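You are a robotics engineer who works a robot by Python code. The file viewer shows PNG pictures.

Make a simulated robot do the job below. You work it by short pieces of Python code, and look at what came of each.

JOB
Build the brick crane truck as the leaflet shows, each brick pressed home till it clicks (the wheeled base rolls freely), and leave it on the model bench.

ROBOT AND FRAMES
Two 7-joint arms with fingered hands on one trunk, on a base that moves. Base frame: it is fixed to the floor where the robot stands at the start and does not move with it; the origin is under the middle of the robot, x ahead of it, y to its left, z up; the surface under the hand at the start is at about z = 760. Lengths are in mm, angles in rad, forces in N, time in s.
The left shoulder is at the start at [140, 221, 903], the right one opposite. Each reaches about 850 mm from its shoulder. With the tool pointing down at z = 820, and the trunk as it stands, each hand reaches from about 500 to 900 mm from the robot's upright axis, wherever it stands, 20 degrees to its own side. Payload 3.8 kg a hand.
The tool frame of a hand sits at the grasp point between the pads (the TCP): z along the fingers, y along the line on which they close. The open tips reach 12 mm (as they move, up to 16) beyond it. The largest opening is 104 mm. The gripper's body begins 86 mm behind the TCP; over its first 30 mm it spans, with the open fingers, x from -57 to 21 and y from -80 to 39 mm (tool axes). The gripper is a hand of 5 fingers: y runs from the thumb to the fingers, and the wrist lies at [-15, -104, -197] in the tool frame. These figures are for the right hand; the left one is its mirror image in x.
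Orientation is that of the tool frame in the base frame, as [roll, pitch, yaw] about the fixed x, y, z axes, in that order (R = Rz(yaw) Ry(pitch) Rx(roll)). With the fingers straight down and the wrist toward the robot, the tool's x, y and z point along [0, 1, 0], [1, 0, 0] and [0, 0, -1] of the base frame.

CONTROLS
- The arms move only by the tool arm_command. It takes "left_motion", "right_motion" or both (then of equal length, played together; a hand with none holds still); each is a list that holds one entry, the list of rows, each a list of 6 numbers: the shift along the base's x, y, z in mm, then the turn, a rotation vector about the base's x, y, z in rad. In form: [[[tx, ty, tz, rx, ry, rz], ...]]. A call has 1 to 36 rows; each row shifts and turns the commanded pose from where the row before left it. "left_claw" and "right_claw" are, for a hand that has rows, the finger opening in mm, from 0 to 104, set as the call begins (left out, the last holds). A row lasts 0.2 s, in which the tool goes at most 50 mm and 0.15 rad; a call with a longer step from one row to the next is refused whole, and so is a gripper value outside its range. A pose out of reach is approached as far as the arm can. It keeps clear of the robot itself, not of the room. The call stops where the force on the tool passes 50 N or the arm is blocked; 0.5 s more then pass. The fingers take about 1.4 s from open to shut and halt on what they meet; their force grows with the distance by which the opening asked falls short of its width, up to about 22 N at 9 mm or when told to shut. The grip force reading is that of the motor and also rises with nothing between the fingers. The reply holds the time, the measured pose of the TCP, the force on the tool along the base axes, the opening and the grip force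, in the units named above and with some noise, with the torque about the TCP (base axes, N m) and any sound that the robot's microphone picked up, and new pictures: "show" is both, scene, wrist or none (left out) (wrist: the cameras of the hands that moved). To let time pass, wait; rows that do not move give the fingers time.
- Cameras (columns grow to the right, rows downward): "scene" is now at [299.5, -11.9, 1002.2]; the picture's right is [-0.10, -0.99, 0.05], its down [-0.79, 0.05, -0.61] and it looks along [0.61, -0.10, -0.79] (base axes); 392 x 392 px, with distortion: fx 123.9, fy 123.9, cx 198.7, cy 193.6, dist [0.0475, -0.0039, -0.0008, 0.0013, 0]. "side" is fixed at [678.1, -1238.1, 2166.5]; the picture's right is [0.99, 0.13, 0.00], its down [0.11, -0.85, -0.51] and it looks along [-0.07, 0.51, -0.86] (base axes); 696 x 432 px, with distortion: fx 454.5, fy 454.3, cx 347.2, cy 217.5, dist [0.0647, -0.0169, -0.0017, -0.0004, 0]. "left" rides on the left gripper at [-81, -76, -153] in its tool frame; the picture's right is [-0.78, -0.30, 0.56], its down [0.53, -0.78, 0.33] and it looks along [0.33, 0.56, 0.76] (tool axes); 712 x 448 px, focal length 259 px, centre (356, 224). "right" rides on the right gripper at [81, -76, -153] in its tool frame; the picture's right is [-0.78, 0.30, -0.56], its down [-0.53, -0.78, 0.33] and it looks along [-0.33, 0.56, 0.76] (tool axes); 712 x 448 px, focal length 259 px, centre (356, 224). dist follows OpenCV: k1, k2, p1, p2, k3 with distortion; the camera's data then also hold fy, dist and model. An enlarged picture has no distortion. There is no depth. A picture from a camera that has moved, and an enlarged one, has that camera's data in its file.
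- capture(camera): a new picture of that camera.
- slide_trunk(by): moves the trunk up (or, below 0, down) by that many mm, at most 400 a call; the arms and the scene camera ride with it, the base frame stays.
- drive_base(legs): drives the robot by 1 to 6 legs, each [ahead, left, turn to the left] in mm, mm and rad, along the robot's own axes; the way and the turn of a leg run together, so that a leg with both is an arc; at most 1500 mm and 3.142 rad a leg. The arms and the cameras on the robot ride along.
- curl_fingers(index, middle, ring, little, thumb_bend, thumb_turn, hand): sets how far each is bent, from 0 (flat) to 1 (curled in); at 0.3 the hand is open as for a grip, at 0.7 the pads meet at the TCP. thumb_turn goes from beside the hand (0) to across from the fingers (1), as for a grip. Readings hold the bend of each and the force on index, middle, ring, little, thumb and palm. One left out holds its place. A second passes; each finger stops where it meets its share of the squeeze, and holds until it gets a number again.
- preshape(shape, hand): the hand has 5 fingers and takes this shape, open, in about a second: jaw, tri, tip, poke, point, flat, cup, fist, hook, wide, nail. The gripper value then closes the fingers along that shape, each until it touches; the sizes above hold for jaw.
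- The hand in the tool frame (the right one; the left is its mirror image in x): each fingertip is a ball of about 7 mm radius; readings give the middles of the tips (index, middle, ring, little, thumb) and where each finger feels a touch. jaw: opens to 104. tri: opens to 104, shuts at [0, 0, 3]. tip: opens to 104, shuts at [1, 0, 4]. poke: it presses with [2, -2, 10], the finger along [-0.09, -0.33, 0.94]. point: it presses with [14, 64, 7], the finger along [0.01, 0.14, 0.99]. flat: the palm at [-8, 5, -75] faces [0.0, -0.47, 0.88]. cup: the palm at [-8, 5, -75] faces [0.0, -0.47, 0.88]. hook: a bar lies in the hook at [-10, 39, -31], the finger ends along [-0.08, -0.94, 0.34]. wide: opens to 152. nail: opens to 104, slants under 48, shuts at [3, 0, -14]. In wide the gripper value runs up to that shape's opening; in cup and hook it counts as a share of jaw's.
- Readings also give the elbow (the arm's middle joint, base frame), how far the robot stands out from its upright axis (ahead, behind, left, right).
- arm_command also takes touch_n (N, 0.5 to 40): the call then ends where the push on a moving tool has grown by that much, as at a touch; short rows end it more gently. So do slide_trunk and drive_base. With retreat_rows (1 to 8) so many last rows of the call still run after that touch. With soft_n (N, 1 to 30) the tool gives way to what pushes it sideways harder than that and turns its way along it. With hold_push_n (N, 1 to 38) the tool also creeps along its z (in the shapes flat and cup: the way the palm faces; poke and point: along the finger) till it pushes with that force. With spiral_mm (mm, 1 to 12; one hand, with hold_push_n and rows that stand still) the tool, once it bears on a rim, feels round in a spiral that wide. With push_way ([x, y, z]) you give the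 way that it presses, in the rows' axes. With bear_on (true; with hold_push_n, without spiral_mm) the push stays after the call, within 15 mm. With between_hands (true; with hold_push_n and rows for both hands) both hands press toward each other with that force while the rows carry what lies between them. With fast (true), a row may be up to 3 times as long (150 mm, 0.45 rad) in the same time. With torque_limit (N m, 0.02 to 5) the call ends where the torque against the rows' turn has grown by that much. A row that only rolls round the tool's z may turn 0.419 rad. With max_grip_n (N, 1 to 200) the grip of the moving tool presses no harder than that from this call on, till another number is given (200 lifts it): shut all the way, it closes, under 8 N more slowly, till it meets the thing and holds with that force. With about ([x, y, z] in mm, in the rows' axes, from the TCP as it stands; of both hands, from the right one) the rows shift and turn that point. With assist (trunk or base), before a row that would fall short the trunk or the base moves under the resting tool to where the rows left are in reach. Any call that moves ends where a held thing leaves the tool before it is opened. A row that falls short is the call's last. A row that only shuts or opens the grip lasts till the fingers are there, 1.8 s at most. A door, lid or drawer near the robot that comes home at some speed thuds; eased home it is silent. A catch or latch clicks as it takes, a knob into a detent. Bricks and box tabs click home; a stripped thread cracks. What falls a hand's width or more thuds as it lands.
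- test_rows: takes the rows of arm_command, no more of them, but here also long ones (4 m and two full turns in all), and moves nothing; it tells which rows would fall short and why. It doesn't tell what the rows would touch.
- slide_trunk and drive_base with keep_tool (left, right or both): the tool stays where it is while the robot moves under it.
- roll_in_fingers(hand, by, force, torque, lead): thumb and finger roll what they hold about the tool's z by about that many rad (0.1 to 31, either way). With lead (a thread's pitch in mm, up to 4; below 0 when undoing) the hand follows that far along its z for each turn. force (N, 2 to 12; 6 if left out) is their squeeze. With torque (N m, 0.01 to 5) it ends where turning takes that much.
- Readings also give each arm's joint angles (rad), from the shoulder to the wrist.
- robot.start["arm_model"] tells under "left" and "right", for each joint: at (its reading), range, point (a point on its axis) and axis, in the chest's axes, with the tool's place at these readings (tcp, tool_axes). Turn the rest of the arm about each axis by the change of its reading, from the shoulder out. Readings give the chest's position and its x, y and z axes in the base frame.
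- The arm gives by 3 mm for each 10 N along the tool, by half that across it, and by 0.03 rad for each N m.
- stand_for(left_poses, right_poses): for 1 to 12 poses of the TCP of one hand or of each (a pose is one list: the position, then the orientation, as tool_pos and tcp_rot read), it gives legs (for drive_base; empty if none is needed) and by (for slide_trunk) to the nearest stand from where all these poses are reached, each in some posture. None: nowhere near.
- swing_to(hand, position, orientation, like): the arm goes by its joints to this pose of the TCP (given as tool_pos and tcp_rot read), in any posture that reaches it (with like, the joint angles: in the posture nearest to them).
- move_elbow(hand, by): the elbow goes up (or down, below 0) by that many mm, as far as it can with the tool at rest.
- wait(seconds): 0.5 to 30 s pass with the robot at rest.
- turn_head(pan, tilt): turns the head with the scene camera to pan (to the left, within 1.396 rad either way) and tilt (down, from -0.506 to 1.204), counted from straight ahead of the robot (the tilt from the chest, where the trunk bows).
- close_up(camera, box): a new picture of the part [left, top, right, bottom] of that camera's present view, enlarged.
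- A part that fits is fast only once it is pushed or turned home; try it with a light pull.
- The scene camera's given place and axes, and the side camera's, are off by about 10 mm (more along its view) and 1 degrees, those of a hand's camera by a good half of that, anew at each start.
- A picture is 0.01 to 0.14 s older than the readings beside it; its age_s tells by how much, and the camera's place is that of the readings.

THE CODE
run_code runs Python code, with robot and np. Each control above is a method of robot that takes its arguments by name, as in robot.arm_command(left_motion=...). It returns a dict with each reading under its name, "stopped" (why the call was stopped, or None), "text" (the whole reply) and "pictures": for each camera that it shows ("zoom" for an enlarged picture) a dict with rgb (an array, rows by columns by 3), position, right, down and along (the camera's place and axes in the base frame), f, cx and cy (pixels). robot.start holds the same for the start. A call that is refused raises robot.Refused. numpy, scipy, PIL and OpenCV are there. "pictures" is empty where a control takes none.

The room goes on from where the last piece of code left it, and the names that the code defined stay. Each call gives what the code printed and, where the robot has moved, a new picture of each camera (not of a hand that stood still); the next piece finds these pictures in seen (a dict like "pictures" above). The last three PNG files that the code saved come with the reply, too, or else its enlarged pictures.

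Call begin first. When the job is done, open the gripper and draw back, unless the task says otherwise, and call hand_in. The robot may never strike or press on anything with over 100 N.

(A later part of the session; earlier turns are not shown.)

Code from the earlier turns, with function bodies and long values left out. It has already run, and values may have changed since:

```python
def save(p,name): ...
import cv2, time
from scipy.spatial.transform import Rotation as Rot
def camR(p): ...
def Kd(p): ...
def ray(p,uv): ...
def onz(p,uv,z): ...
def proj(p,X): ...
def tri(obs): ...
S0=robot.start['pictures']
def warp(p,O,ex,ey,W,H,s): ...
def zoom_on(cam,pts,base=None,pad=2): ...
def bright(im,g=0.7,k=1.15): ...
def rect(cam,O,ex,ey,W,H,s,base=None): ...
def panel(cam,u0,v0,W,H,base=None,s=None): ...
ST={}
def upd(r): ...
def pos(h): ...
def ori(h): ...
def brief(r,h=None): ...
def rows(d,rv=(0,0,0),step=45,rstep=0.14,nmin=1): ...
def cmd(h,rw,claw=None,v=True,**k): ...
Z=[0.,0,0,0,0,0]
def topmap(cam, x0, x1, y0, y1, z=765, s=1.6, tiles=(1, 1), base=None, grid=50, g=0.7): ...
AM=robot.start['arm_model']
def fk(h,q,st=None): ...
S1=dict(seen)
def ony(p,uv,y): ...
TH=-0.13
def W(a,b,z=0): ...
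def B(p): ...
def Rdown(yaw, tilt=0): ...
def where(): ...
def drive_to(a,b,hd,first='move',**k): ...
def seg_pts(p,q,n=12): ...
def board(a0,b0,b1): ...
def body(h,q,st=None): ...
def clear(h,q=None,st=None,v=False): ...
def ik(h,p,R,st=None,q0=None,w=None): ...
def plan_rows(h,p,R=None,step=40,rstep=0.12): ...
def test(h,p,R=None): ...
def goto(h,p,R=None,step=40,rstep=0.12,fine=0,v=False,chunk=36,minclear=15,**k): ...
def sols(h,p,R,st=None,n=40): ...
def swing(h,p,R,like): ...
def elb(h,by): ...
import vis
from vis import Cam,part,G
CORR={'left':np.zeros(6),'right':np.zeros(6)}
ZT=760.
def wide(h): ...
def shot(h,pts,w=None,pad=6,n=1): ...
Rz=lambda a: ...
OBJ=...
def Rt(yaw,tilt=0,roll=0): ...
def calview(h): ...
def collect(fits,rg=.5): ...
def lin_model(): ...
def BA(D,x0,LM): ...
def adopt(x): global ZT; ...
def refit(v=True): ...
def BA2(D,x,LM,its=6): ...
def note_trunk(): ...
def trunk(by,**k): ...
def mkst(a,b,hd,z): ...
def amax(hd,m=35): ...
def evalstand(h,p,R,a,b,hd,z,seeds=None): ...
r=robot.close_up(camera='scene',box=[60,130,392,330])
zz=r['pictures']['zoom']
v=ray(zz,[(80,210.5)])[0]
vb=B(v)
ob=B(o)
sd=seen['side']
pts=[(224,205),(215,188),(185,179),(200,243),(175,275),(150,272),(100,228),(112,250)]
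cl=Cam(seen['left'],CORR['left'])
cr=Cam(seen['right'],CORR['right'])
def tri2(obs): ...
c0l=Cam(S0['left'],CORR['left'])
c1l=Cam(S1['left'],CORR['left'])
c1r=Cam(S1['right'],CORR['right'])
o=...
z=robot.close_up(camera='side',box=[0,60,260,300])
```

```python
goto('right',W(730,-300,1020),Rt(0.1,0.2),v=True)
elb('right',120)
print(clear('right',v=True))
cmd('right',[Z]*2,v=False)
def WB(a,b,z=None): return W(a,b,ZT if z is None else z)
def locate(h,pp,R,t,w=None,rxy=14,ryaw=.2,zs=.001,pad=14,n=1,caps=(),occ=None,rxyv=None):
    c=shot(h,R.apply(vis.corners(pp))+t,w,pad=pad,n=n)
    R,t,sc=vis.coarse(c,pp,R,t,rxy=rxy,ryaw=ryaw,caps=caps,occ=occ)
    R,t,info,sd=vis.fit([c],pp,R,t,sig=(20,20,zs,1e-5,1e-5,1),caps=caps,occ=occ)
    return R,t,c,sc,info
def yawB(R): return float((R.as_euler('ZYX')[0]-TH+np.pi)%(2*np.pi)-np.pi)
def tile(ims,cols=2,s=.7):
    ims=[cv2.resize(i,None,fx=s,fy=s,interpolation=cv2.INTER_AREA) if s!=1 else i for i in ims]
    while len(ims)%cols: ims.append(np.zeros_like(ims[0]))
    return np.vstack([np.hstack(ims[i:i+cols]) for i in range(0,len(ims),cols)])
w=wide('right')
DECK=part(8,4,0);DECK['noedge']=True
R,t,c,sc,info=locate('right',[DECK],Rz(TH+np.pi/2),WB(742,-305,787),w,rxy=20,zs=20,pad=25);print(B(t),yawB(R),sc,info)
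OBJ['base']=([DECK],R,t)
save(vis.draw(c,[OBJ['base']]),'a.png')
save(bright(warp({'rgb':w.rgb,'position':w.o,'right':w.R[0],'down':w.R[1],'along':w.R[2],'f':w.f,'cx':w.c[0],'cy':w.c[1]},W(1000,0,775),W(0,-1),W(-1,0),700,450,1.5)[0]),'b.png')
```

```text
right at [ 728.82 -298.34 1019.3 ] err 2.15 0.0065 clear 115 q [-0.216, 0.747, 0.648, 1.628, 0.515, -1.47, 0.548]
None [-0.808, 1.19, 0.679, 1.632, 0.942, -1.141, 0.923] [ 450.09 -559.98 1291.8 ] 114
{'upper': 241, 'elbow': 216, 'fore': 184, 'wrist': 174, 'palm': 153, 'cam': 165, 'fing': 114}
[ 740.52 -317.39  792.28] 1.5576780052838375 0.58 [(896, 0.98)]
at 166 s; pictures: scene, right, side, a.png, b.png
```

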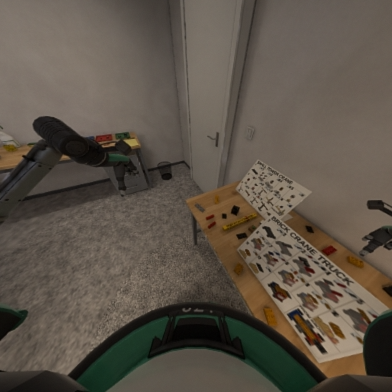

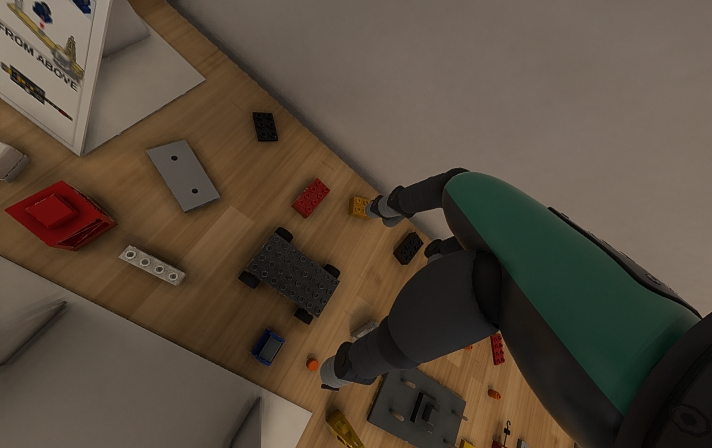

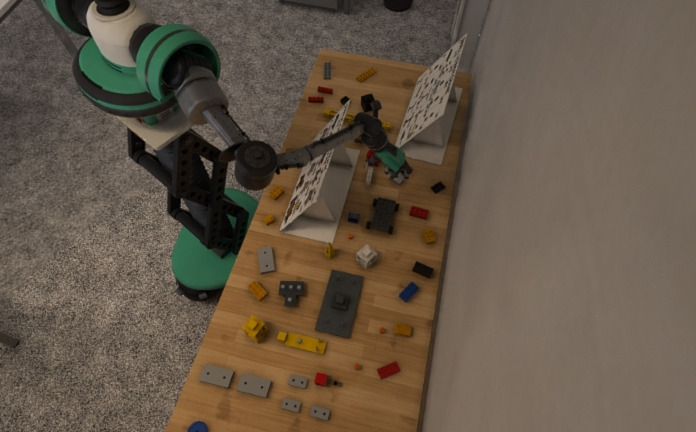

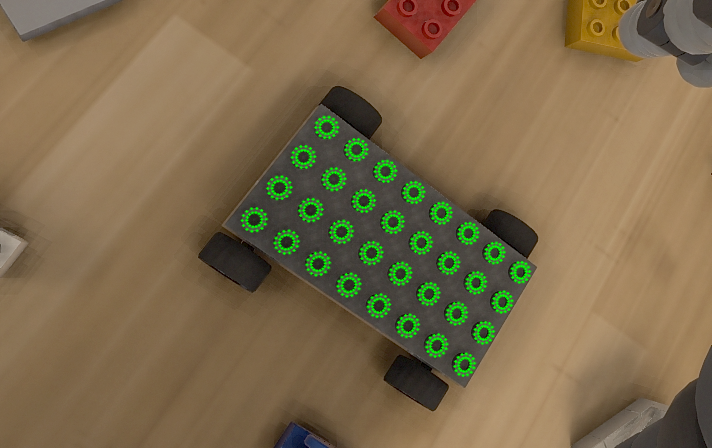

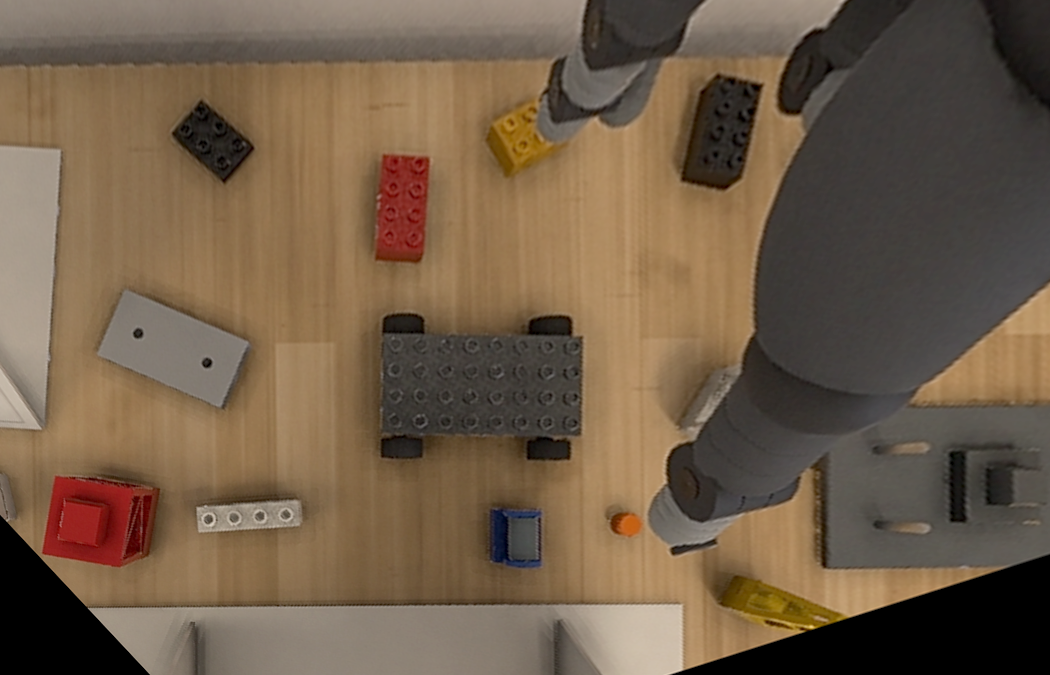

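```python
def sweep(h,p,R,st):
    out=[]
    for q0 in ([-0.8,1.1,0.6,1.5,0.9,-1.1,0.9],[0.1,0.7,0,1.5,0.5,-1.3,0.7],[0.8,0.6,-0.8,1.5,0.4,-1.2,0.9],[1.3,1.1,-1.6,1.3,0.9,-0.9,0.9],[0.2,1.6,-1.2,1.3,1.2,-0.5,1.2]):
        q,e=ik(h,p,R,st,q0=q0);rg=np.array(AM[h]['range'])
        if e<1.5: out.append((clear(h,q,st),int(fk(h,q,st)[0][3][2]),round(float(min((q-rg[:,0]).min(),(rg[:,1]-q).min())),1)))
    return out
for yw in (0,np.pi/2):
 for hd,a in ((1.1,22),(1.5,60)):
  for z in (1200,1290):
    for b in (-600,-450,-300,-150):
      print('yaw %.1f'%yw,hd,z,b,sweep('right',W(740,-317,790),Rt(yw),mkst(a,b,hd,z)))
```

```text
yaw 0.0 1.1 1200 -600 [(-33, 1002, 0.7), (-37, 997, 0.7), (-28, 1038, 0.8), (-10, 1115, 0.9), (-22, 1082, 0.9)]
yaw 0.0 1.1 1200 -450 [(-36, 1017, 0.8), (-33, 986, 0.7), (-18, 1103, 0.9), (3, 1159, 0.9), (-4, 1136, 1.0)]
yaw 0.0 1.1 1200 -300 [(-30, 1078, 0.4), (-32, 977, 0.8), (11, 1241, 0.8), (2, 1201, 0.7), (9, 1233, 0.8)]
yaw 0.0 1.1 1200 -150 [(-27, 1088, 0.1), (-30, 988, 0.6), (3, 1252, 0.6), (-8, 1217, 0.5), (1, 1248, 0.6)]
yaw 0.0 1.1 1290 -600 [(-35, 1105, 0.5), (-35, 1106, 0.5), (-26, 1122, 0.5), (-14, 1156, 0.5), (-18, 1144, 0.5)]
yaw 0.0 1.1 1290 -450 [(-28, 1110, 1.0), (-30, 1062, 1.0), (-16, 1132, 1.1), (9, 1201, 0.9), (0, 1170, 1.1)]
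yaw 0.0 1.1 1290 -300 [(-32, 1122, 0.7), (-36, 1067, 0.8), (11, 1242, 1.1), (14, 1250, 0.7), (11, 1241, 1.1)]
yaw 0.0 1.1 1290 -150 [(-30, 1147, 0.3), (-32, 1068, 0.6), (16, 1281, 0.4), (13, 1274, 0.2), (16, 1282, 0.3)]
yaw 0.0 1.5 1200 -600 [(0, 1076, 0.7), (-17, 979, 0.6), (26, 1192, 0.9), (26, 1185, 0.8), (26, 1194, 0.9)]
yaw 0.0 1.5 1200 -450 [(-33, 1066, 0.2), (-31, 965, 0.7), (29, 1280, 0.6), (21, 1217, 0.5), (29, 1272, 0.6)]
yaw 0.0 1.5 1200 -300 [(-33, 1083, 0.1), (-36, 993, 0.4), (23, 1289, 0.4), (15, 1262, 0.3), (21, 1280, 0.3)]
yaw 0.0 1.5 1200 -150 [(-32, 1067, 0.1), (-29, 1046, 0.2), (5, 1261, 0.1), (5, 1261, 0.1), (29, 1260, 0.5)]
yaw 0.0 1.5 1290 -600 [(-13, 1104, 0.9), (-33, 1066, 0.9), (22, 1194, 1.1), (26, 1228, 0.8), (24, 1207, 1.0)]
yaw 0.0 1.5 1290 -450 [(-18, 1124, 0.4), (-30, 1055, 0.7), (31, 1285, 0.6), (31, 1278, 0.5), (31, 1286, 0.5)]
yaw 0.0 1.5 1290 -300 [(-28, 1140, 0.2), (-29, 1099, 0.3), (30, 1308, 0.1), (29, 1302, 0.1), (30, 1308, 0.1)]
yaw 0.0 1.5 1290 -150 [(-32, 1158, 0.1), (-35, 1133, 0.2), (30, 1269, 0.4)]
yaw 1.6 1.1 1200 -600 [(20, 1052, 0.6), (14, 1046, 0.6), (21, 1053, 0.6), (38, 1087, 0.6), (34, 1076, 0.6)]
yaw 1.6 1.1 1200 -450 [(9, 1022, 0.8), (13, 1032, 0.8), (47, 1135, 0.5), (38, 1109, 0.8)]
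yaw 1.6 1.1 1200 -300 [(-31, 1038, 0.7), (-29, 1010, 0.6), (-31, 1038, 0.7), (43, 1175, 0.1), (54, 1192, 0.9)]
yaw 1.6 1.1 1200 -150 [(-31, 1070, 0.6), (-34, 1031, 0.4), (-27, 1074, 0.6), (48, 1181, 0.7)]
yaw 1.6 1.1 1290 -600 []
yaw 1.6 1.1 1290 -450 [(0, 1114, 0.5), (-2, 1110, 0.5), (7, 1121, 0.5), (50, 1184, 0.3), (22, 1141, 0.5)]
yaw 1.6 1.1 1290 -300 [(0, 1118, 0.6), (-10, 1100, 0.6), (17, 1141, 0.6), (58, 1202, 0.5), (53, 1194, 0.6)]
yaw 1.6 1.1 1290 -150 []
yaw 1.6 1.5 1200 -600 [(64, 1049, 0.7), (45, 993, 0.8), (42, 988, 0.8), (80, 1165, 0.1), (81, 1222, 0.8)]
yaw 1.6 1.5 1200 -450 [(18, 1049, 0.4), (-8, 980, 0.6), (46, 1127, 0.3), (50, 1137, 0.3), (81, 1257, 0.7)]
yaw 1.6 1.5 1200 -300 [(-33, 1036, 0.4), (-28, 991, 0.4), (4, 1121, 0.1), (8, 1126, 0.1), (81, 1236, 0.7)]
yaw 1.6 1.5 1200 -150 [(-33, 1058, 0.3), (-30, 1043, 0.4), (31, 1136, 0.4), (0, 1113, 0.1), (39, 1144, 0.4)]
yaw 1.6 1.5 1290 -600 [(44, 1104, 0.9), (25, 1080, 0.9), (71, 1160, 0.7), (81, 1226, 0.4), (81, 1215, 0.9)]
yaw 1.6 1.5 1290 -450 [(10, 1102, 0.6), (-22, 1065, 0.8), (81, 1260, 1.0), (81, 1260, 0.4), (81, 1260, 1.0)]
yaw 1.6 1.5 1290 -300 [(0, 1117, 0.4), (-26, 1078, 0.6), (81, 1242, 0.9), (81, 1239, 0.3), (81, 1242, 0.9)]
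yaw 1.6 1.5 1290 -150 []
at 166 s; pictures: none, as the robot has not moved
```

```python
goto('right',W(680,-280,1130),Rt(0.3,0.0),v=True)
drive_to(15,-560,1.5)
drive_to(52,-560,1.5)
print(B(pos('right')))
goto('right',W(735,-317,1100),Rt(np.pi/2),v=True)
r=upd(robot.preshape(shape='wide',hand='right'));print(r['right_opening'],r['right_fingertips'])
for o in (140,128,152):
    r=cmd('right',[Z],claw=o,v=False);print('  ',o,r['right_opening'],r['right_fingertips'])
print(clear('right',v=True),B(ST['right_elbow']))
```

```text
right at [ 678.47 -279.61 1131.  ] err 1.87 0.0069 clear 115 q [-0.84, 0.955, 1.005, 2.077, 0.799, -1.339, 0.771]
drive -> [  17.57 -556.32    1.51] stop: None []
drive -> [  51.59 -565.08    1.5 ] stop: None []
[ 651.67 -289.06 1128.6 ]
right at [ 731.78 -316.31 1099.9 ] err 3.30 0.0057 clear 173 q [-0.686, 0.991, 1.025, 1.461, 1.51, -1.237, -0.7]
150.2 [[6.7, 81.6, -13.1], [-10.6, 80.5, -12.5], [-29.4, 78.5, -14.7], [-47.0, 69.9, -29.4], [1.1, -83.1, -13.4]]
   140 140.9 [[6.0, 74.1, -8.2], [-11.2, 76.1, -7.5], [-28.6, 77.9, -12.6], [-43.8, 71.6, -32.6], [-0.8, -74.6, -7.6]]
   128 127.8 [[6.0, 70.7, -5.2], [-11.8, 71.1, -2.6], [-28.0, 71.6, -7.4], [-43.3, 68.0, -28.1], [-0.5, -71.3, -4.8]]
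   152 151.4 [[6.4, 82.4, -13.9], [-10.3, 82.5, -13.3], [-28.2, 83.6, -16.7], [-44.8, 76.5, -36.5], [0.0, -83.0, -14.6]]
{'upper': 242, 'elbow': 217, 'fore': 195, 'wrist': 177, 'palm': 189, 'cam': 212, 'fing': 173} [ 522.3  -662.58 1252.6 ]
at 179 s; pictures: scene, right, left, side
```

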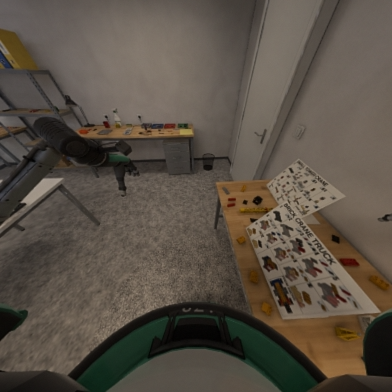

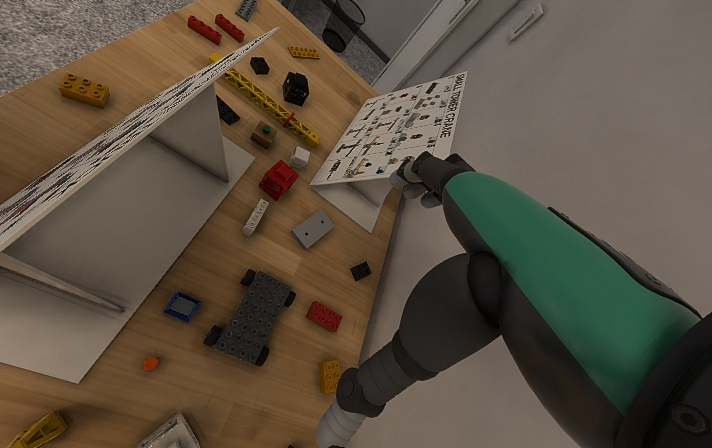

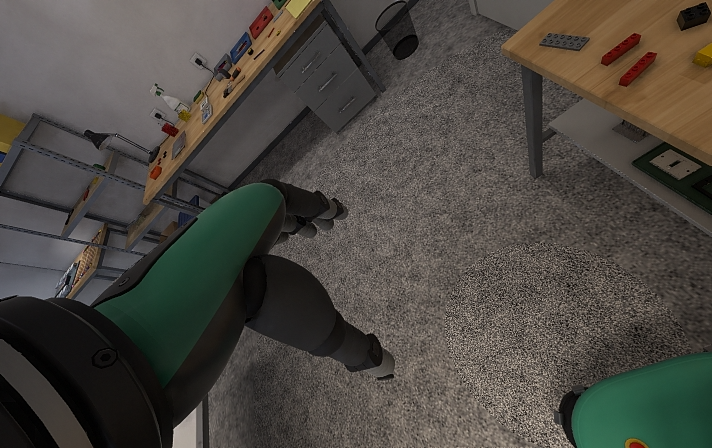

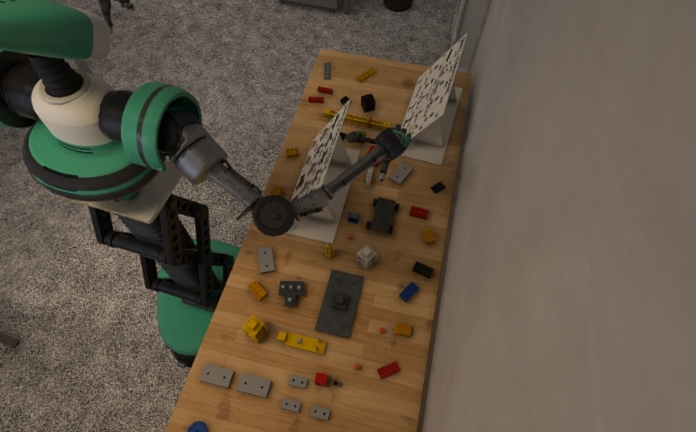

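```python
goto('right',W(737,-317,1000),Rt(np.pi/2),v=True,chunk=2)
trunk(-100)
goto('right',W(737,-317,860),Rt(np.pi/2),v=True,chunk=2)
print(clear('right',v=True),B(ST['right_elbow']))
cmd('right',[Z]*2,v=False)
pp,R,t=OBJ['base']
R,t,c,sc,info=locate('right',pp,R,t,rxy=7,ryaw=.06,zs=3);print(B(t),yawB(R),sc,info)
OBJ['base']=(pp,R,t);save(vis.draw(c,[OBJ['base']]),'a.png')
```

```text
right at [ 737.41 -318.49  999.5 ] err 1.63 0.0034 clear 130 q [-0.595, 0.955, 0.773, 1.307, 1.536, -1.045, -0.853]
trunk 1267.8 stop: None clear 656 60
right at [ 738.06 -317.3   858.  ] err 2.28 0.0086 clear 42 q [-0.279, 0.757, 0.819, 1.223, 1.278, -1.19, -0.99]
{'upper': 110, 'elbow': 85, 'fore': 42, 'wrist': 143, 'palm': 153, 'cam': 75, 'fing': 160} [ 485.23 -613.57 1073.2 ]
[ 740.75 -316.96  792.27] 1.557920750595967 0.78 [(896, 0.97)]
at 184 s; pictures: scene, right, left, side, a.png
```

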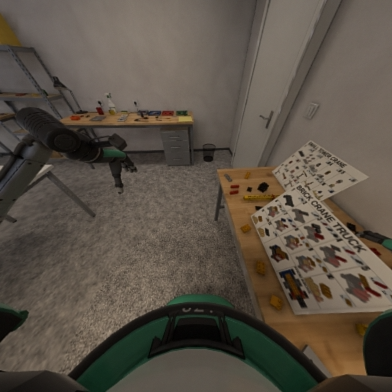

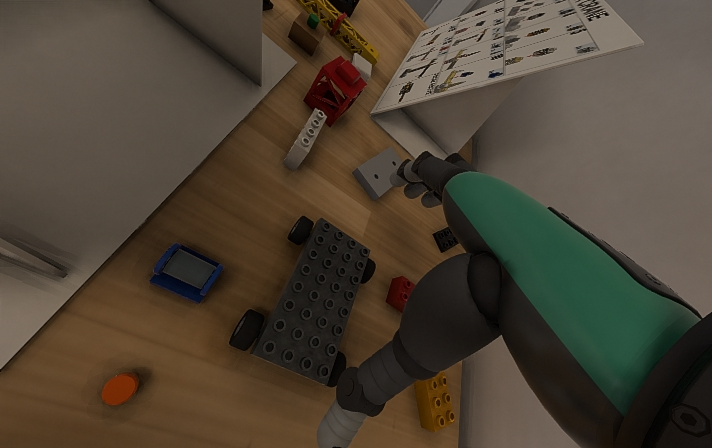

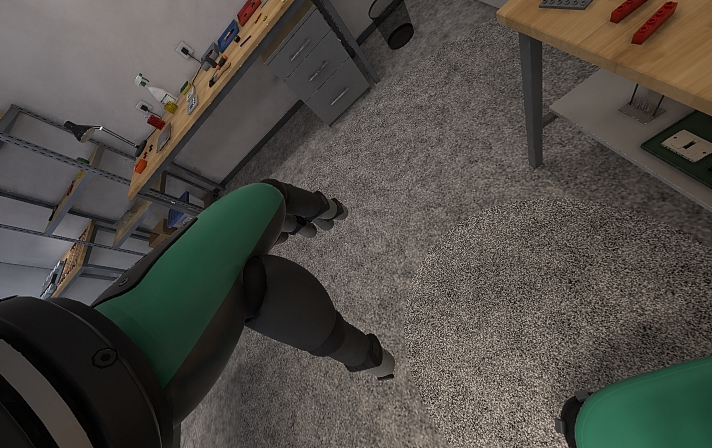

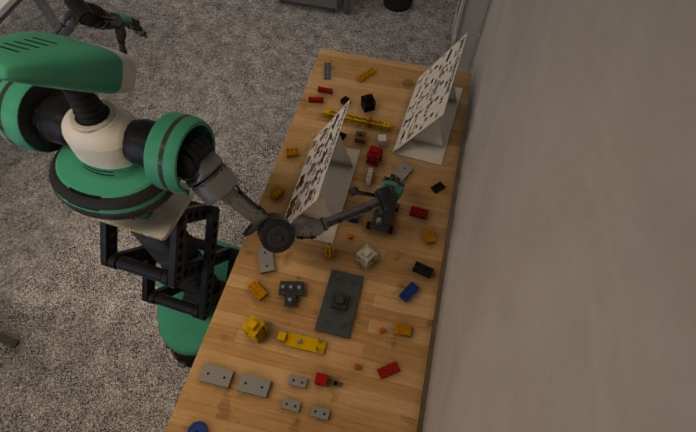

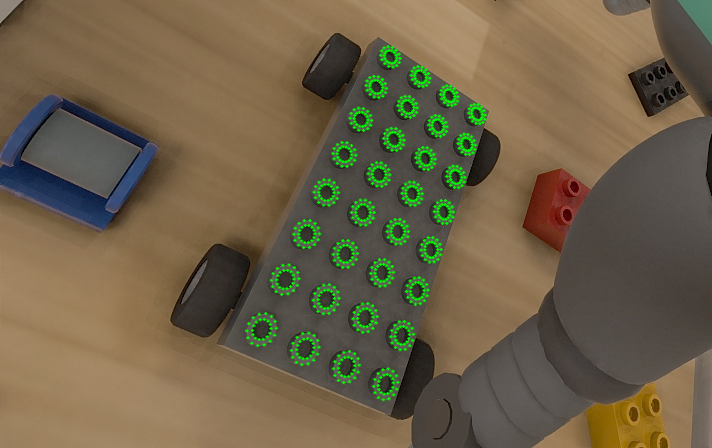

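```python
elb('right',130)
pp,R,t=OBJ['base'];Rg=Rt(yawB(R))
tg=t+Rg.apply([3,0,0]);tg[2]=781.5
goto('right',tg+[0,0,35],Rg,v=True,fine=2)
print(clear('right',v=True))
goto('right',tg,Rg,step=10,v=True,touch_n=4,fine=2)
print(clear('right',v=True))
r=cmd('right',[Z],claw=110,max_grip_n=14);print(r['right_fingertips'])
```

```text
None [-0.944, 1.201, 0.616, 1.225, 2.136, -0.696, -1.072] [ 545.31 -635.67 1198.1 ] 75
right at [ 739.05 -314.85  815.2 ] err 2.77 0.0054 clear 82 q [-0.679, 1.19, 0.328, 1.114, 2.15, -0.653, -1.134]
{'upper': 154, 'elbow': 129, 'fore': 82, 'wrist': 123, 'palm': 151, 'cam': 88, 'fing': 147}
right at [ 737.98 -316.7   782.7 ] err 1.24 0.0074 clear 61 q [-0.466, 1.119, 0.178, 0.997, 2.121, -0.672, -1.218]
{'upper': 128, 'elbow': 103, 'fore': 61, 'wrist': 90, 'palm': 151, 'cam': 74, 'fing': 138}
right t 191.5 pos [691.4, -410.9, 783.6] rot [3.14, -0.005, 2.995] F [-0.2, -0.5, 2.4] M [0.07, -0.01, 0.03] open 124.2 grip 10.2 ff [5.6, 3.3, 1.9, 0.1, 10.4, 0.0] stop: None
   > right joints allow a turn about the tool's z of: [0.873, -0.524]
[[5.4, 69.8, -4.2], [-10.5, 68.3, -1.8], [-28.1, 69.1, -4.8], [-42.7, 60.2, -20.8], [0.6, -68.9, -3.6]]
at 192 s; pictures: scene, right, side
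```

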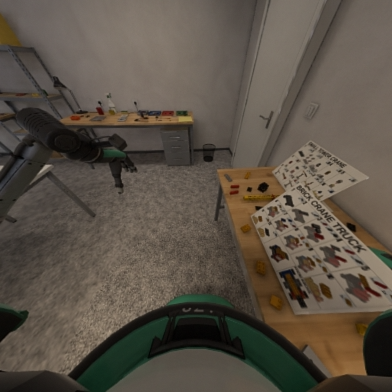

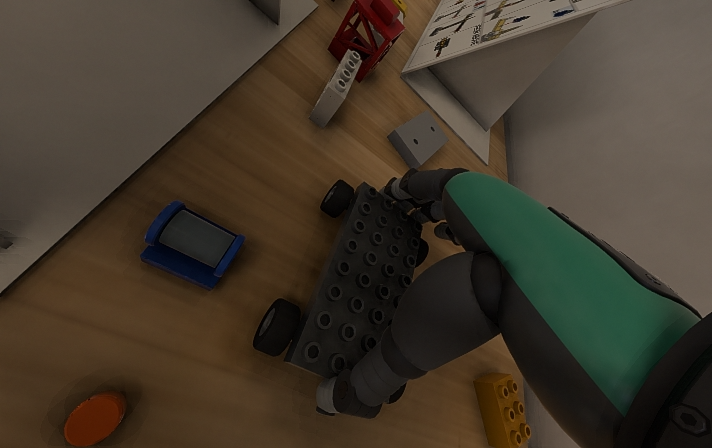

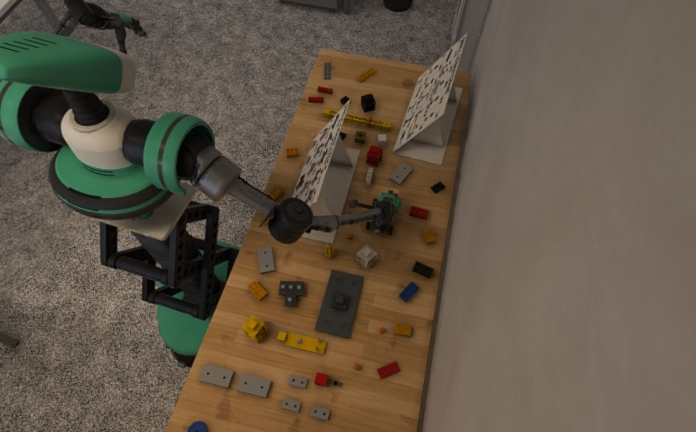

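```python
def tips(h): return ori(h).apply(np.array(ST[h+'_fingertips']))+pos(h)
def handcaps(h):
    # rough balls for thumb and fingers, to leave out what they hide
    T=np.array(ST[h+'_fingertips']);sx=1 if h=='right' else -1;C=[]
    def chain(P,r):
        for (p,q),(r0,r1) in zip(zip(P[:-1],P[1:]),zip(r[:-1],r[1:])):
            for u in np.linspace(0,1,7): C.append((np.array(p)*(1-u)+np.array(q)*u,r0*(1-u)+r1*u))
    th=T[4];chain([th,th*[1,.6,0]+[0,-20,-28],[0,-42,-75],[-5*sx,-40,-110]],[9,12,18,22])
    for i in range(4):
        f=T[i]
        if f[2]>-30: chain([f,f*[1,.7,0]+[0,22,-25],[f[0],42,-70]],[9,10,12])
        else: chain([f,f+[0,20,5]],[10,11])
    return [(ori(h).apply(c)+pos(h),r) for c,r in C]
def rel(h,R,t): return ori(h).inv()*R,ori(h).inv().apply(t-pos(h))
def absol(h,Rr,tr): return ori(h)*Rr,ori(h).apply(tr)+pos(h)
FLIP=Rot.from_euler('x',np.pi)
def inhand(h,pp,Rr,tr,rxy=4,ryaw=.1,sig=(4,4,3,.08,.08,.2),n=1,extra=()):
    R,t=absol(h,Rr,tr);c=shot(h,R.apply(vis.corners(pp))+t,pad=14,n=n);caps=handcaps(h)
    R1,t1,sc=vis.coarse(c,pp,R,t,rxy=rxy,ryaw=ryaw,caps=caps)
    R1,t1,info,sd=vis.fit([c]+list(extra),pp,R1,t1,sig=sig,caps=caps,rngs=(1.6,1.6,1.2,.8,.6,.5))
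    print('inhand sc',sc,info,'t_rel',rel(h,R1,t1)[1],'tilt(world)',np.round(R1.apply([0,0,1])[:2],3),'yaw',round(yawB(R1),3),'sd',np.round(sd,3))
    return rel(h,R1,t1)+(vis.draw(c,[(pp,R1,t1)],caps=caps),)
HR,Ht=rel('right',*OBJ['base'][1:])
r=cmd('right',rows([0,0,24],step=8)+[Z]*3)
HR,Ht,im=inhand('right',[DECK],HR,Ht,rxy=6);save(im,'a.png')
```

```text
right t 193.1 pos [692.3, -410.9, 807.3] rot [3.142, -0.005, 2.995] F [-0.5, 0.1, -0.9] M [0.0, 0.0, 0.0] open 121.3 grip 14.0 ff [8.2, 4.7, 3.7, 0.1, 16.9, 0.0] stop: None
   > right joints allow a turn about the tool's z of: [0.349, -0.524]
inhand sc 0.53 [(774, 0.91)] t_rel [-0.17 -1.29 -7.07] tilt(world) [-0.04  0.01] yaw 1.557 sd [0.14 0.1  0.21 0.   0.   0.  ]
at 193 s; pictures: scene, right, side, a.png
```

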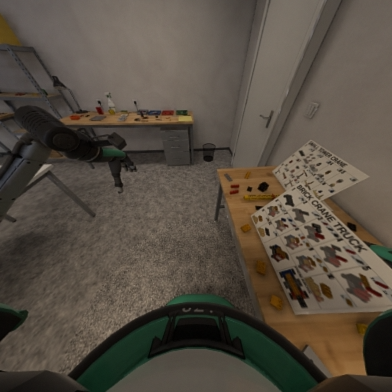

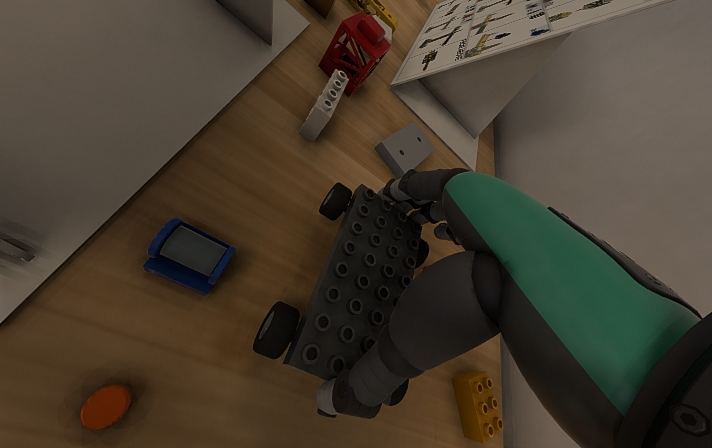

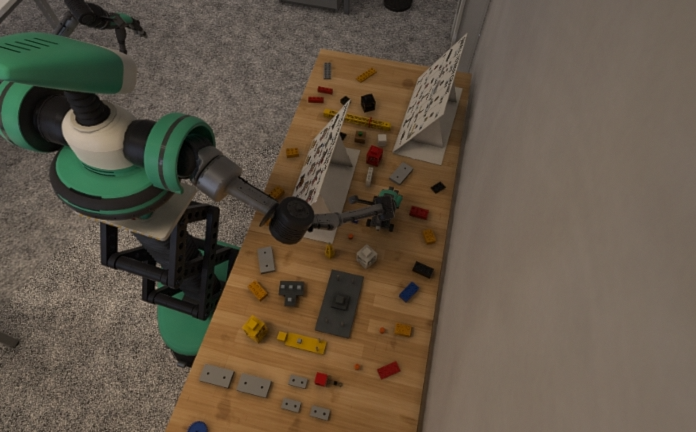

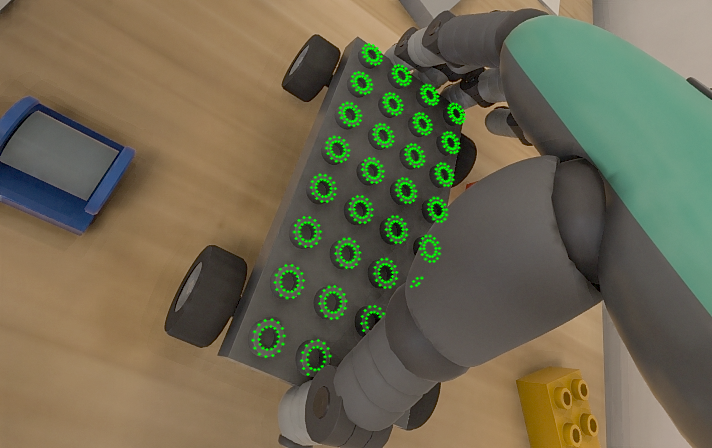

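```python
goto('right',pos('right')+[0,0,110],None,step=25,v=True,chunk=3)
trunk(100)
goto('right',np.r_[pos('right')[:2],1130],None,step=25,v=True,chunk=3)
print(ST['right_opening'],ST['right_finger forces'])
elb('right',-100)
def Rrob(yaw,tilt=0): return Rt(where()[2]+yaw,tilt)
def Prob(ah,le,z):
    x,y,t=ST['robot x, y, heading'];return np.array([x,y,0])+Rz(t).apply([ah,le,z])
goto('right',Prob(480,-380,1130),Rrob(0.6),step=25,v=True,chunk=3)
print(ST['right_opening'],ST['right_finger forces'])
drive_to(-60,-560,1.5)
print(ST['right_opening'],ST['right_finger forces'])
```

```text
right at [ 739.05 -317.17  917.2 ] err 0.85 0.0000 clear 81 q [-0.942, 1.086, 0.892, 1.361, 1.817, -0.892, -0.84]
trunk 1368.2 stop: None clear 702 142
right at [ 737.44 -316.37 1130.6 ] err 1.62 0.0000 clear 171 q [-0.422, 0.951, 1.037, 1.452, 1.328, -1.449, -0.681]
120.7 [4.5, 5.0, 5.8, 0.0, 15.1, 0.0]
None [0.127, 0.731, 1.061, 1.452, 0.843, -1.782, -0.859] [ 489.84 -542.38 1173.5 ] 95
right at [ 458.4  -111.32 1131.1 ] err 1.69 0.0037 clear 94 q [0.403, 0.524, 0.284, 1.709, 0.89, -1.73, -0.628]
118.1 [4.7, 5.9, 6.3, 0.0, 16.9, 0.0]
drive -> [ -53.71 -558.07    1.5 ] stop: None []
118.1 [4.8, 5.8, 6.3, 0.0, 16.9, 0.0]
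at 207 s; pictures: scene, right, left, side
```

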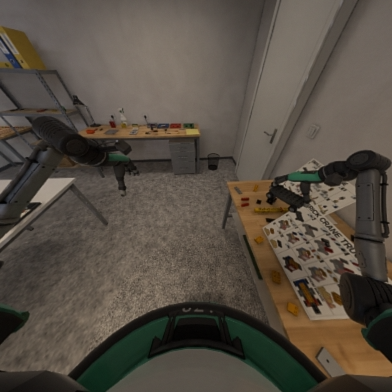

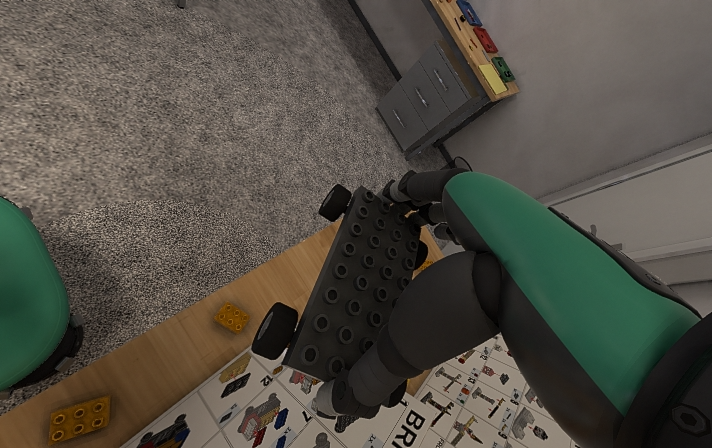

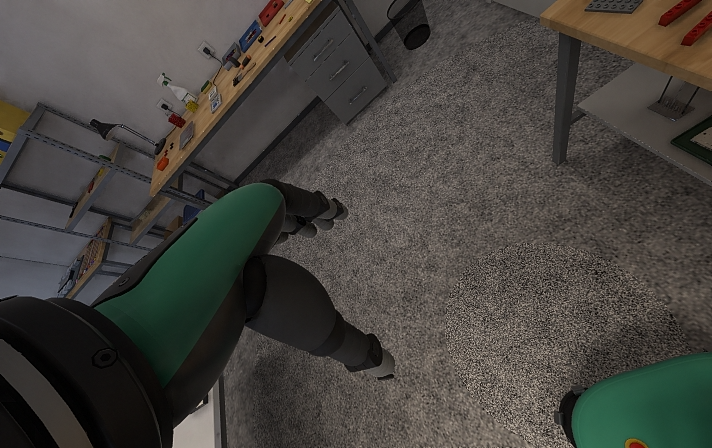

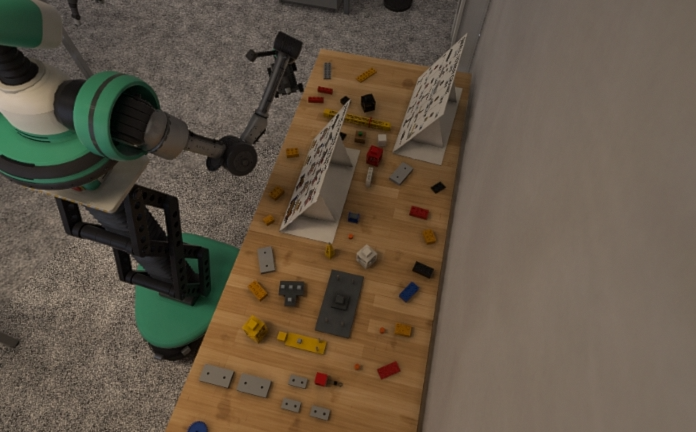

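```python
HR,Ht,im=inhand('right',[DECK],HR,Ht,rxy=6);save(im,'a.png');print(ST['right_fingertips'])
print(sweep('right',W(640,320,783),Rt(np.pi/2),mkst(0,130,0.9,1230)))
```

```text
inhand sc 0.65 [(758, 0.9)] t_rel [-1.2  -1.55 -7.38] tilt(world) [-0.04 -0.01] yaw 2.1 sd [0.08 0.16 0.23 0.   0.   0.  ]
[[6.9, 68.0, -1.4], [-10.4, 66.6, 0.2], [-28.4, 66.3, -2.1], [-43.1, 57.5, -20.3], [-0.4, -70.8, -4.2]]
[(25, 1034, 1.0), (25, 1027, 0.9), (25, 1062, 1.1), (25, 1123, 0.9), (25, 1084, 1.1)]
at 207 s; pictures: a.png
```

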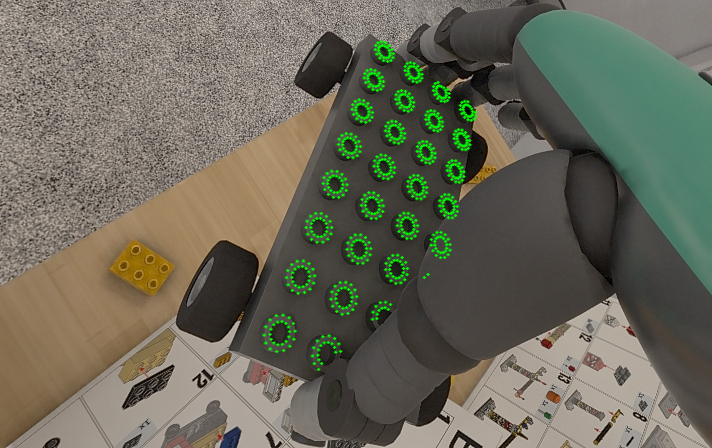

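```python
drive_to(-60,100,0.9)
drive_to(-5,110,0.9)
def tool_for(h,Rr,tr,R,t):
    Rtool=R*Rr.inv();return np.array(t)-Rtool.apply(tr),Rtool
Rb=Rz(TH+np.pi/2);tb=W(630,325,792.3)
p,Rg=tool_for('right',HR,Ht,Rb,tb)
goto('right',p+[0,0,300],Rg,step=25,v=True,chunk=3)
trunk(-140)
goto('right',p+[0,0,50],Rg,step=25,v=True,chunk=3)
print(clear('right',v=True),ST['right_opening'])
```

```text
drive -> [-65.43  96.23   0.91] stop: None []
drive -> [ -3.1  111.64   0.9 ] stop: None []
right at [ 631.16  328.39 1083.3 ] err 3.62 0.0042 clear 156 q [0.675, 0.468, 0.093, 1.213, 0.855, -1.552, -0.819]
trunk 1228.0 stop: None clear 712 62
right at [628.53 326.84 834.5 ] err 0.54 0.0050 clear 60 q [0.56, 0.51, 0.007, 1.159, 0.977, -1.309, -0.902]
{'upper': 94, 'elbow': 69, 'fore': 89, 'wrist': 130, 'palm': 91, 'cam': 128, 'fing': 60} 119.6
at 223 s; pictures: scene, right, left, side
```

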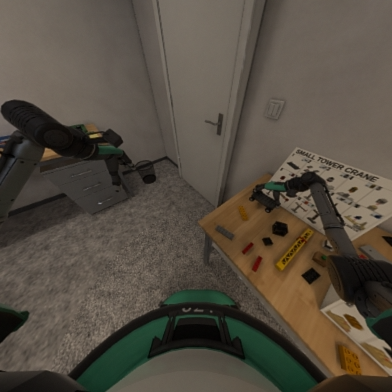

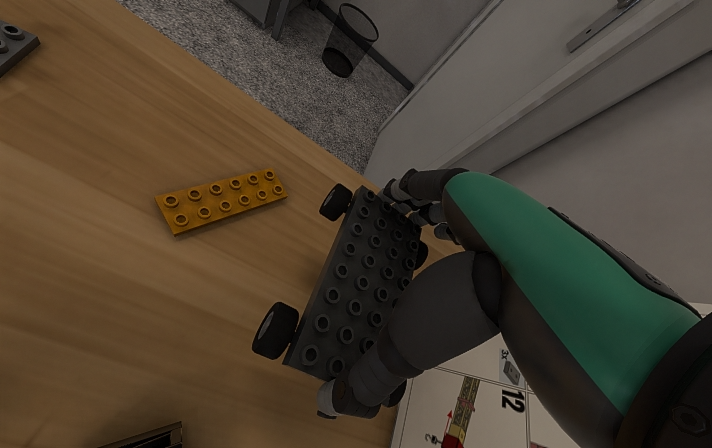

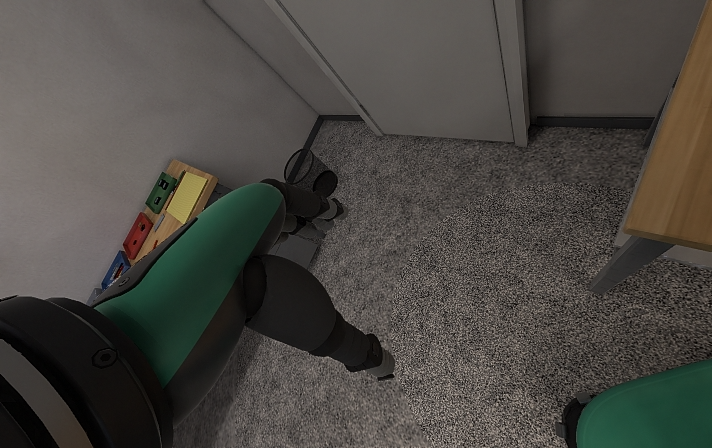

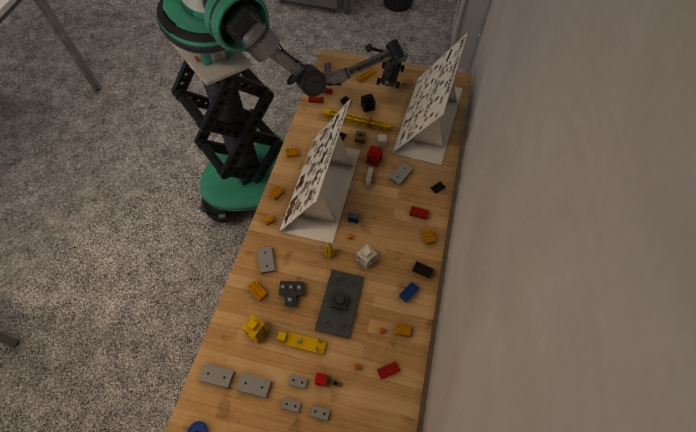

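```python
goto('right',p+[0,0,10],Rg,step=20,v=True)
r=cmd('right',rows([0,0,-14],step=2),touch_n=3)
for o in (124,128,133,140,150):
    r=cmd('right',[Z,Z],claw=o,v=False);print(o,r['right_opening'],r['right_finger forces'])
r=cmd('right',rows([0,0,70],step=15)+[Z]*2)
R,t,c,sc,info=locate('right',[DECK],Rb,tb,rxy=7,ryaw=.06,zs=3,caps=handcaps('right'));print(B(t),yawB(R),sc,info)
save(vis.draw(c,[([DECK],R,t)]),'a.png')
TRK=[R*Rz(np.pi),t]
```

```text
right at [627.8  327.04 793.2 ] err 1.97 0.0050 clear 41 q [0.56, 0.48, -0.002, 1.047, 0.981, -1.23, -0.986]
right t 226.0 pos [666.2, 241.7, 785.9] rot [3.129, -0.047, 3.015] F [0.2, -0.1, 1.1] M [-0.11, -0.01, 0.0] open 119.7 grip 13.9 ff [4.2, 5.1, 6.2, 0.0, 15.9, 0.0] stop: stopped in row 7 (right hand): the force on the tool changed by as much as was asked; the commanded pose now lies on the row's line, as far along as the tool got
   > right joints allow a turn about the tool's z of: [2.618, -0.524]
   > stopped in row 7 (right hand): the force on the tool changed by as much as was asked; the commanded pose now lies on the row's line, as far along as the tool got
124 124.0 [2.2, 1.5, 2.7, 0.0, 6.4, 0.0]
128 126.8 [0.5, 0.3, 0.3, 0.0, 1.3, 0.0]
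133 133.2 [0.0, 0.1, 0.0, 0.0, 0.0, 0.0]
140 139.3 [0.0, 0.0, 0.1, 0.0, 0.0, 0.0]
150 151.6 [0.0, 0.0, 0.0, 0.0, 0.0, 0.0]
right t 232.8 pos [665.3, 242.0, 856.3] rot [3.128, -0.049, 3.015] F [-0.9, -0.3, -1.3] M [-0.01, 0.03, 0.0] open 151.7 grip 0.0 ff [0.0, 0.0, 0.0, 0.1, 0.0, 0.1] stop: None
   > right joints allow a turn about the tool's z of: [2.967, -0.698]
[630.08 327.88 793.07] 1.5574945384677257 0.64 [(896, 0.98)]
at 233 s; pictures: scene, right, side, a.png
```

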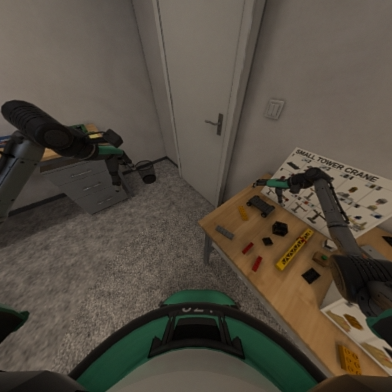

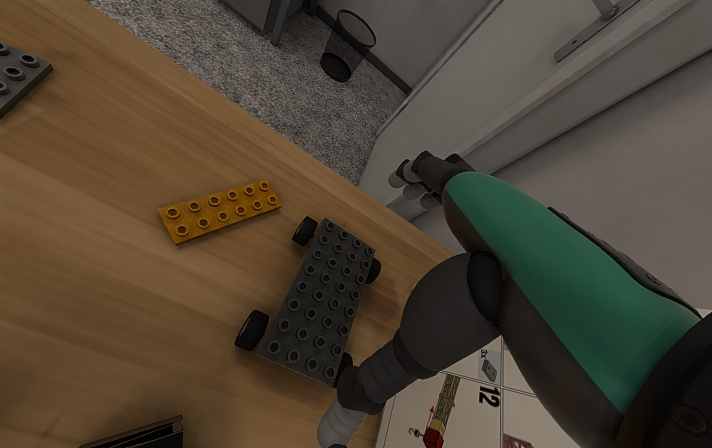

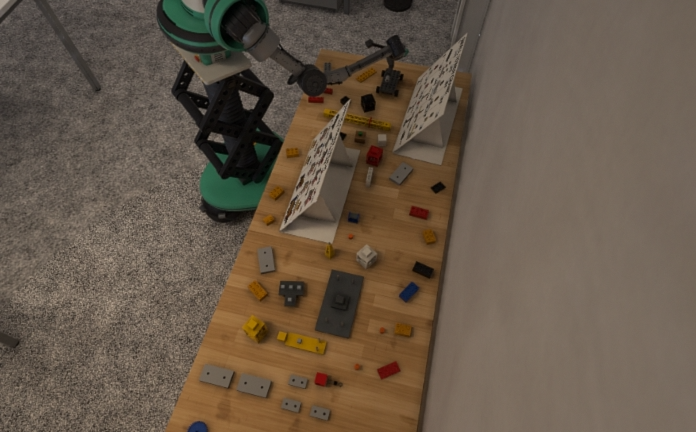

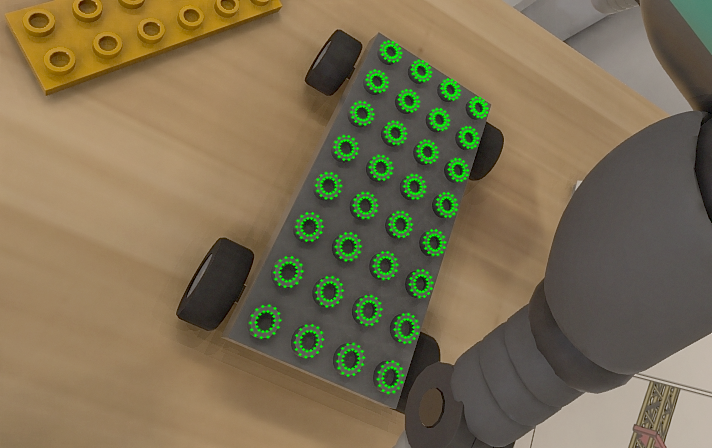

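```python
goto('right',W(560,300,1000),Rt(0.9),v=True,chunk=3)
r=upd(robot.preshape(shape='nail',hand='right'))
trunk(100)
drive_to(-170,450,0)
print(B(pos('right')),clear('right'),clear('left'))
trunk(-200)
goto('right',W(351,345,900),Rt(0.26),v=True,chunk=3)
r=cmd('right',[Z],claw=44,max_grip_n=200)
goto('right',W(351,345,810),Rt(0.26),v=True,chunk=3)
cmd('right',[Z]*2,v=False)
pp,R,t=OBJ['gray']
R,t,c,sc,info=locate('right',pp,R,t,rxy=5,ryaw=.06,zs=.6,caps=handcaps('right'));print(B(t),yawB(R),sc,info);OBJ['gray']=(pp,R,t)
save(vis.draw(c,[OBJ['gray']],caps=handcaps('right')),'a.png')
print(ST['right_fingertips'])
```

```text
right at [559.41 300.15 999.2 ] err 1.01 0.0108 clear 68 q [0.379, 0.529, 0.08, 2.011, 0.522, -1.653, 0.154]
trunk 1328.0 stop: None clear 746 117
drive -> [-163.7   443.72    0.01] stop: None []
[ 333.31  128.09 1099.5 ] 205 597
trunk 1125.4 stop: None clear 514 133
right at [352.03 342.83 898.  ] err 3.13 0.0030 clear 205 q [0.73, 0.414, -0.473, 2.063, 0.463, -1.698, 0.426]
right t 252.0 pos [393.5, 294.4, 897.8] rot [-3.139, -0.001, 1.702] F [-0.1, -0.4, 0.5] M [-0.01, 0.02, 0.01] open 43.0 grip 0.0 ff [0.0, 0.1, 0.1, 0.1, 0.1, 0.0] stop: None
   > right joints allow a turn about the tool's z of: [0.698, -3.491]
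right at [348.2  346.66 811.9 ] err 3.77 0.0030 clear 119 q [0.555, 0.447, -0.524, 2.011, 0.367, -1.47, 0.424]
[351.73 344.34 761.08] 0.25879620257344005 0.77 [(430, 0.99)]
[[0.8, 29.2, -13.7], [-9.3, -3.8, -47.4], [-24.0, -7.2, -56.1], [-37.1, -8.4, -62.6], [1.5, -30.0, -15.0]]
at 254 s; pictures: scene, right, left, side, a.png
```

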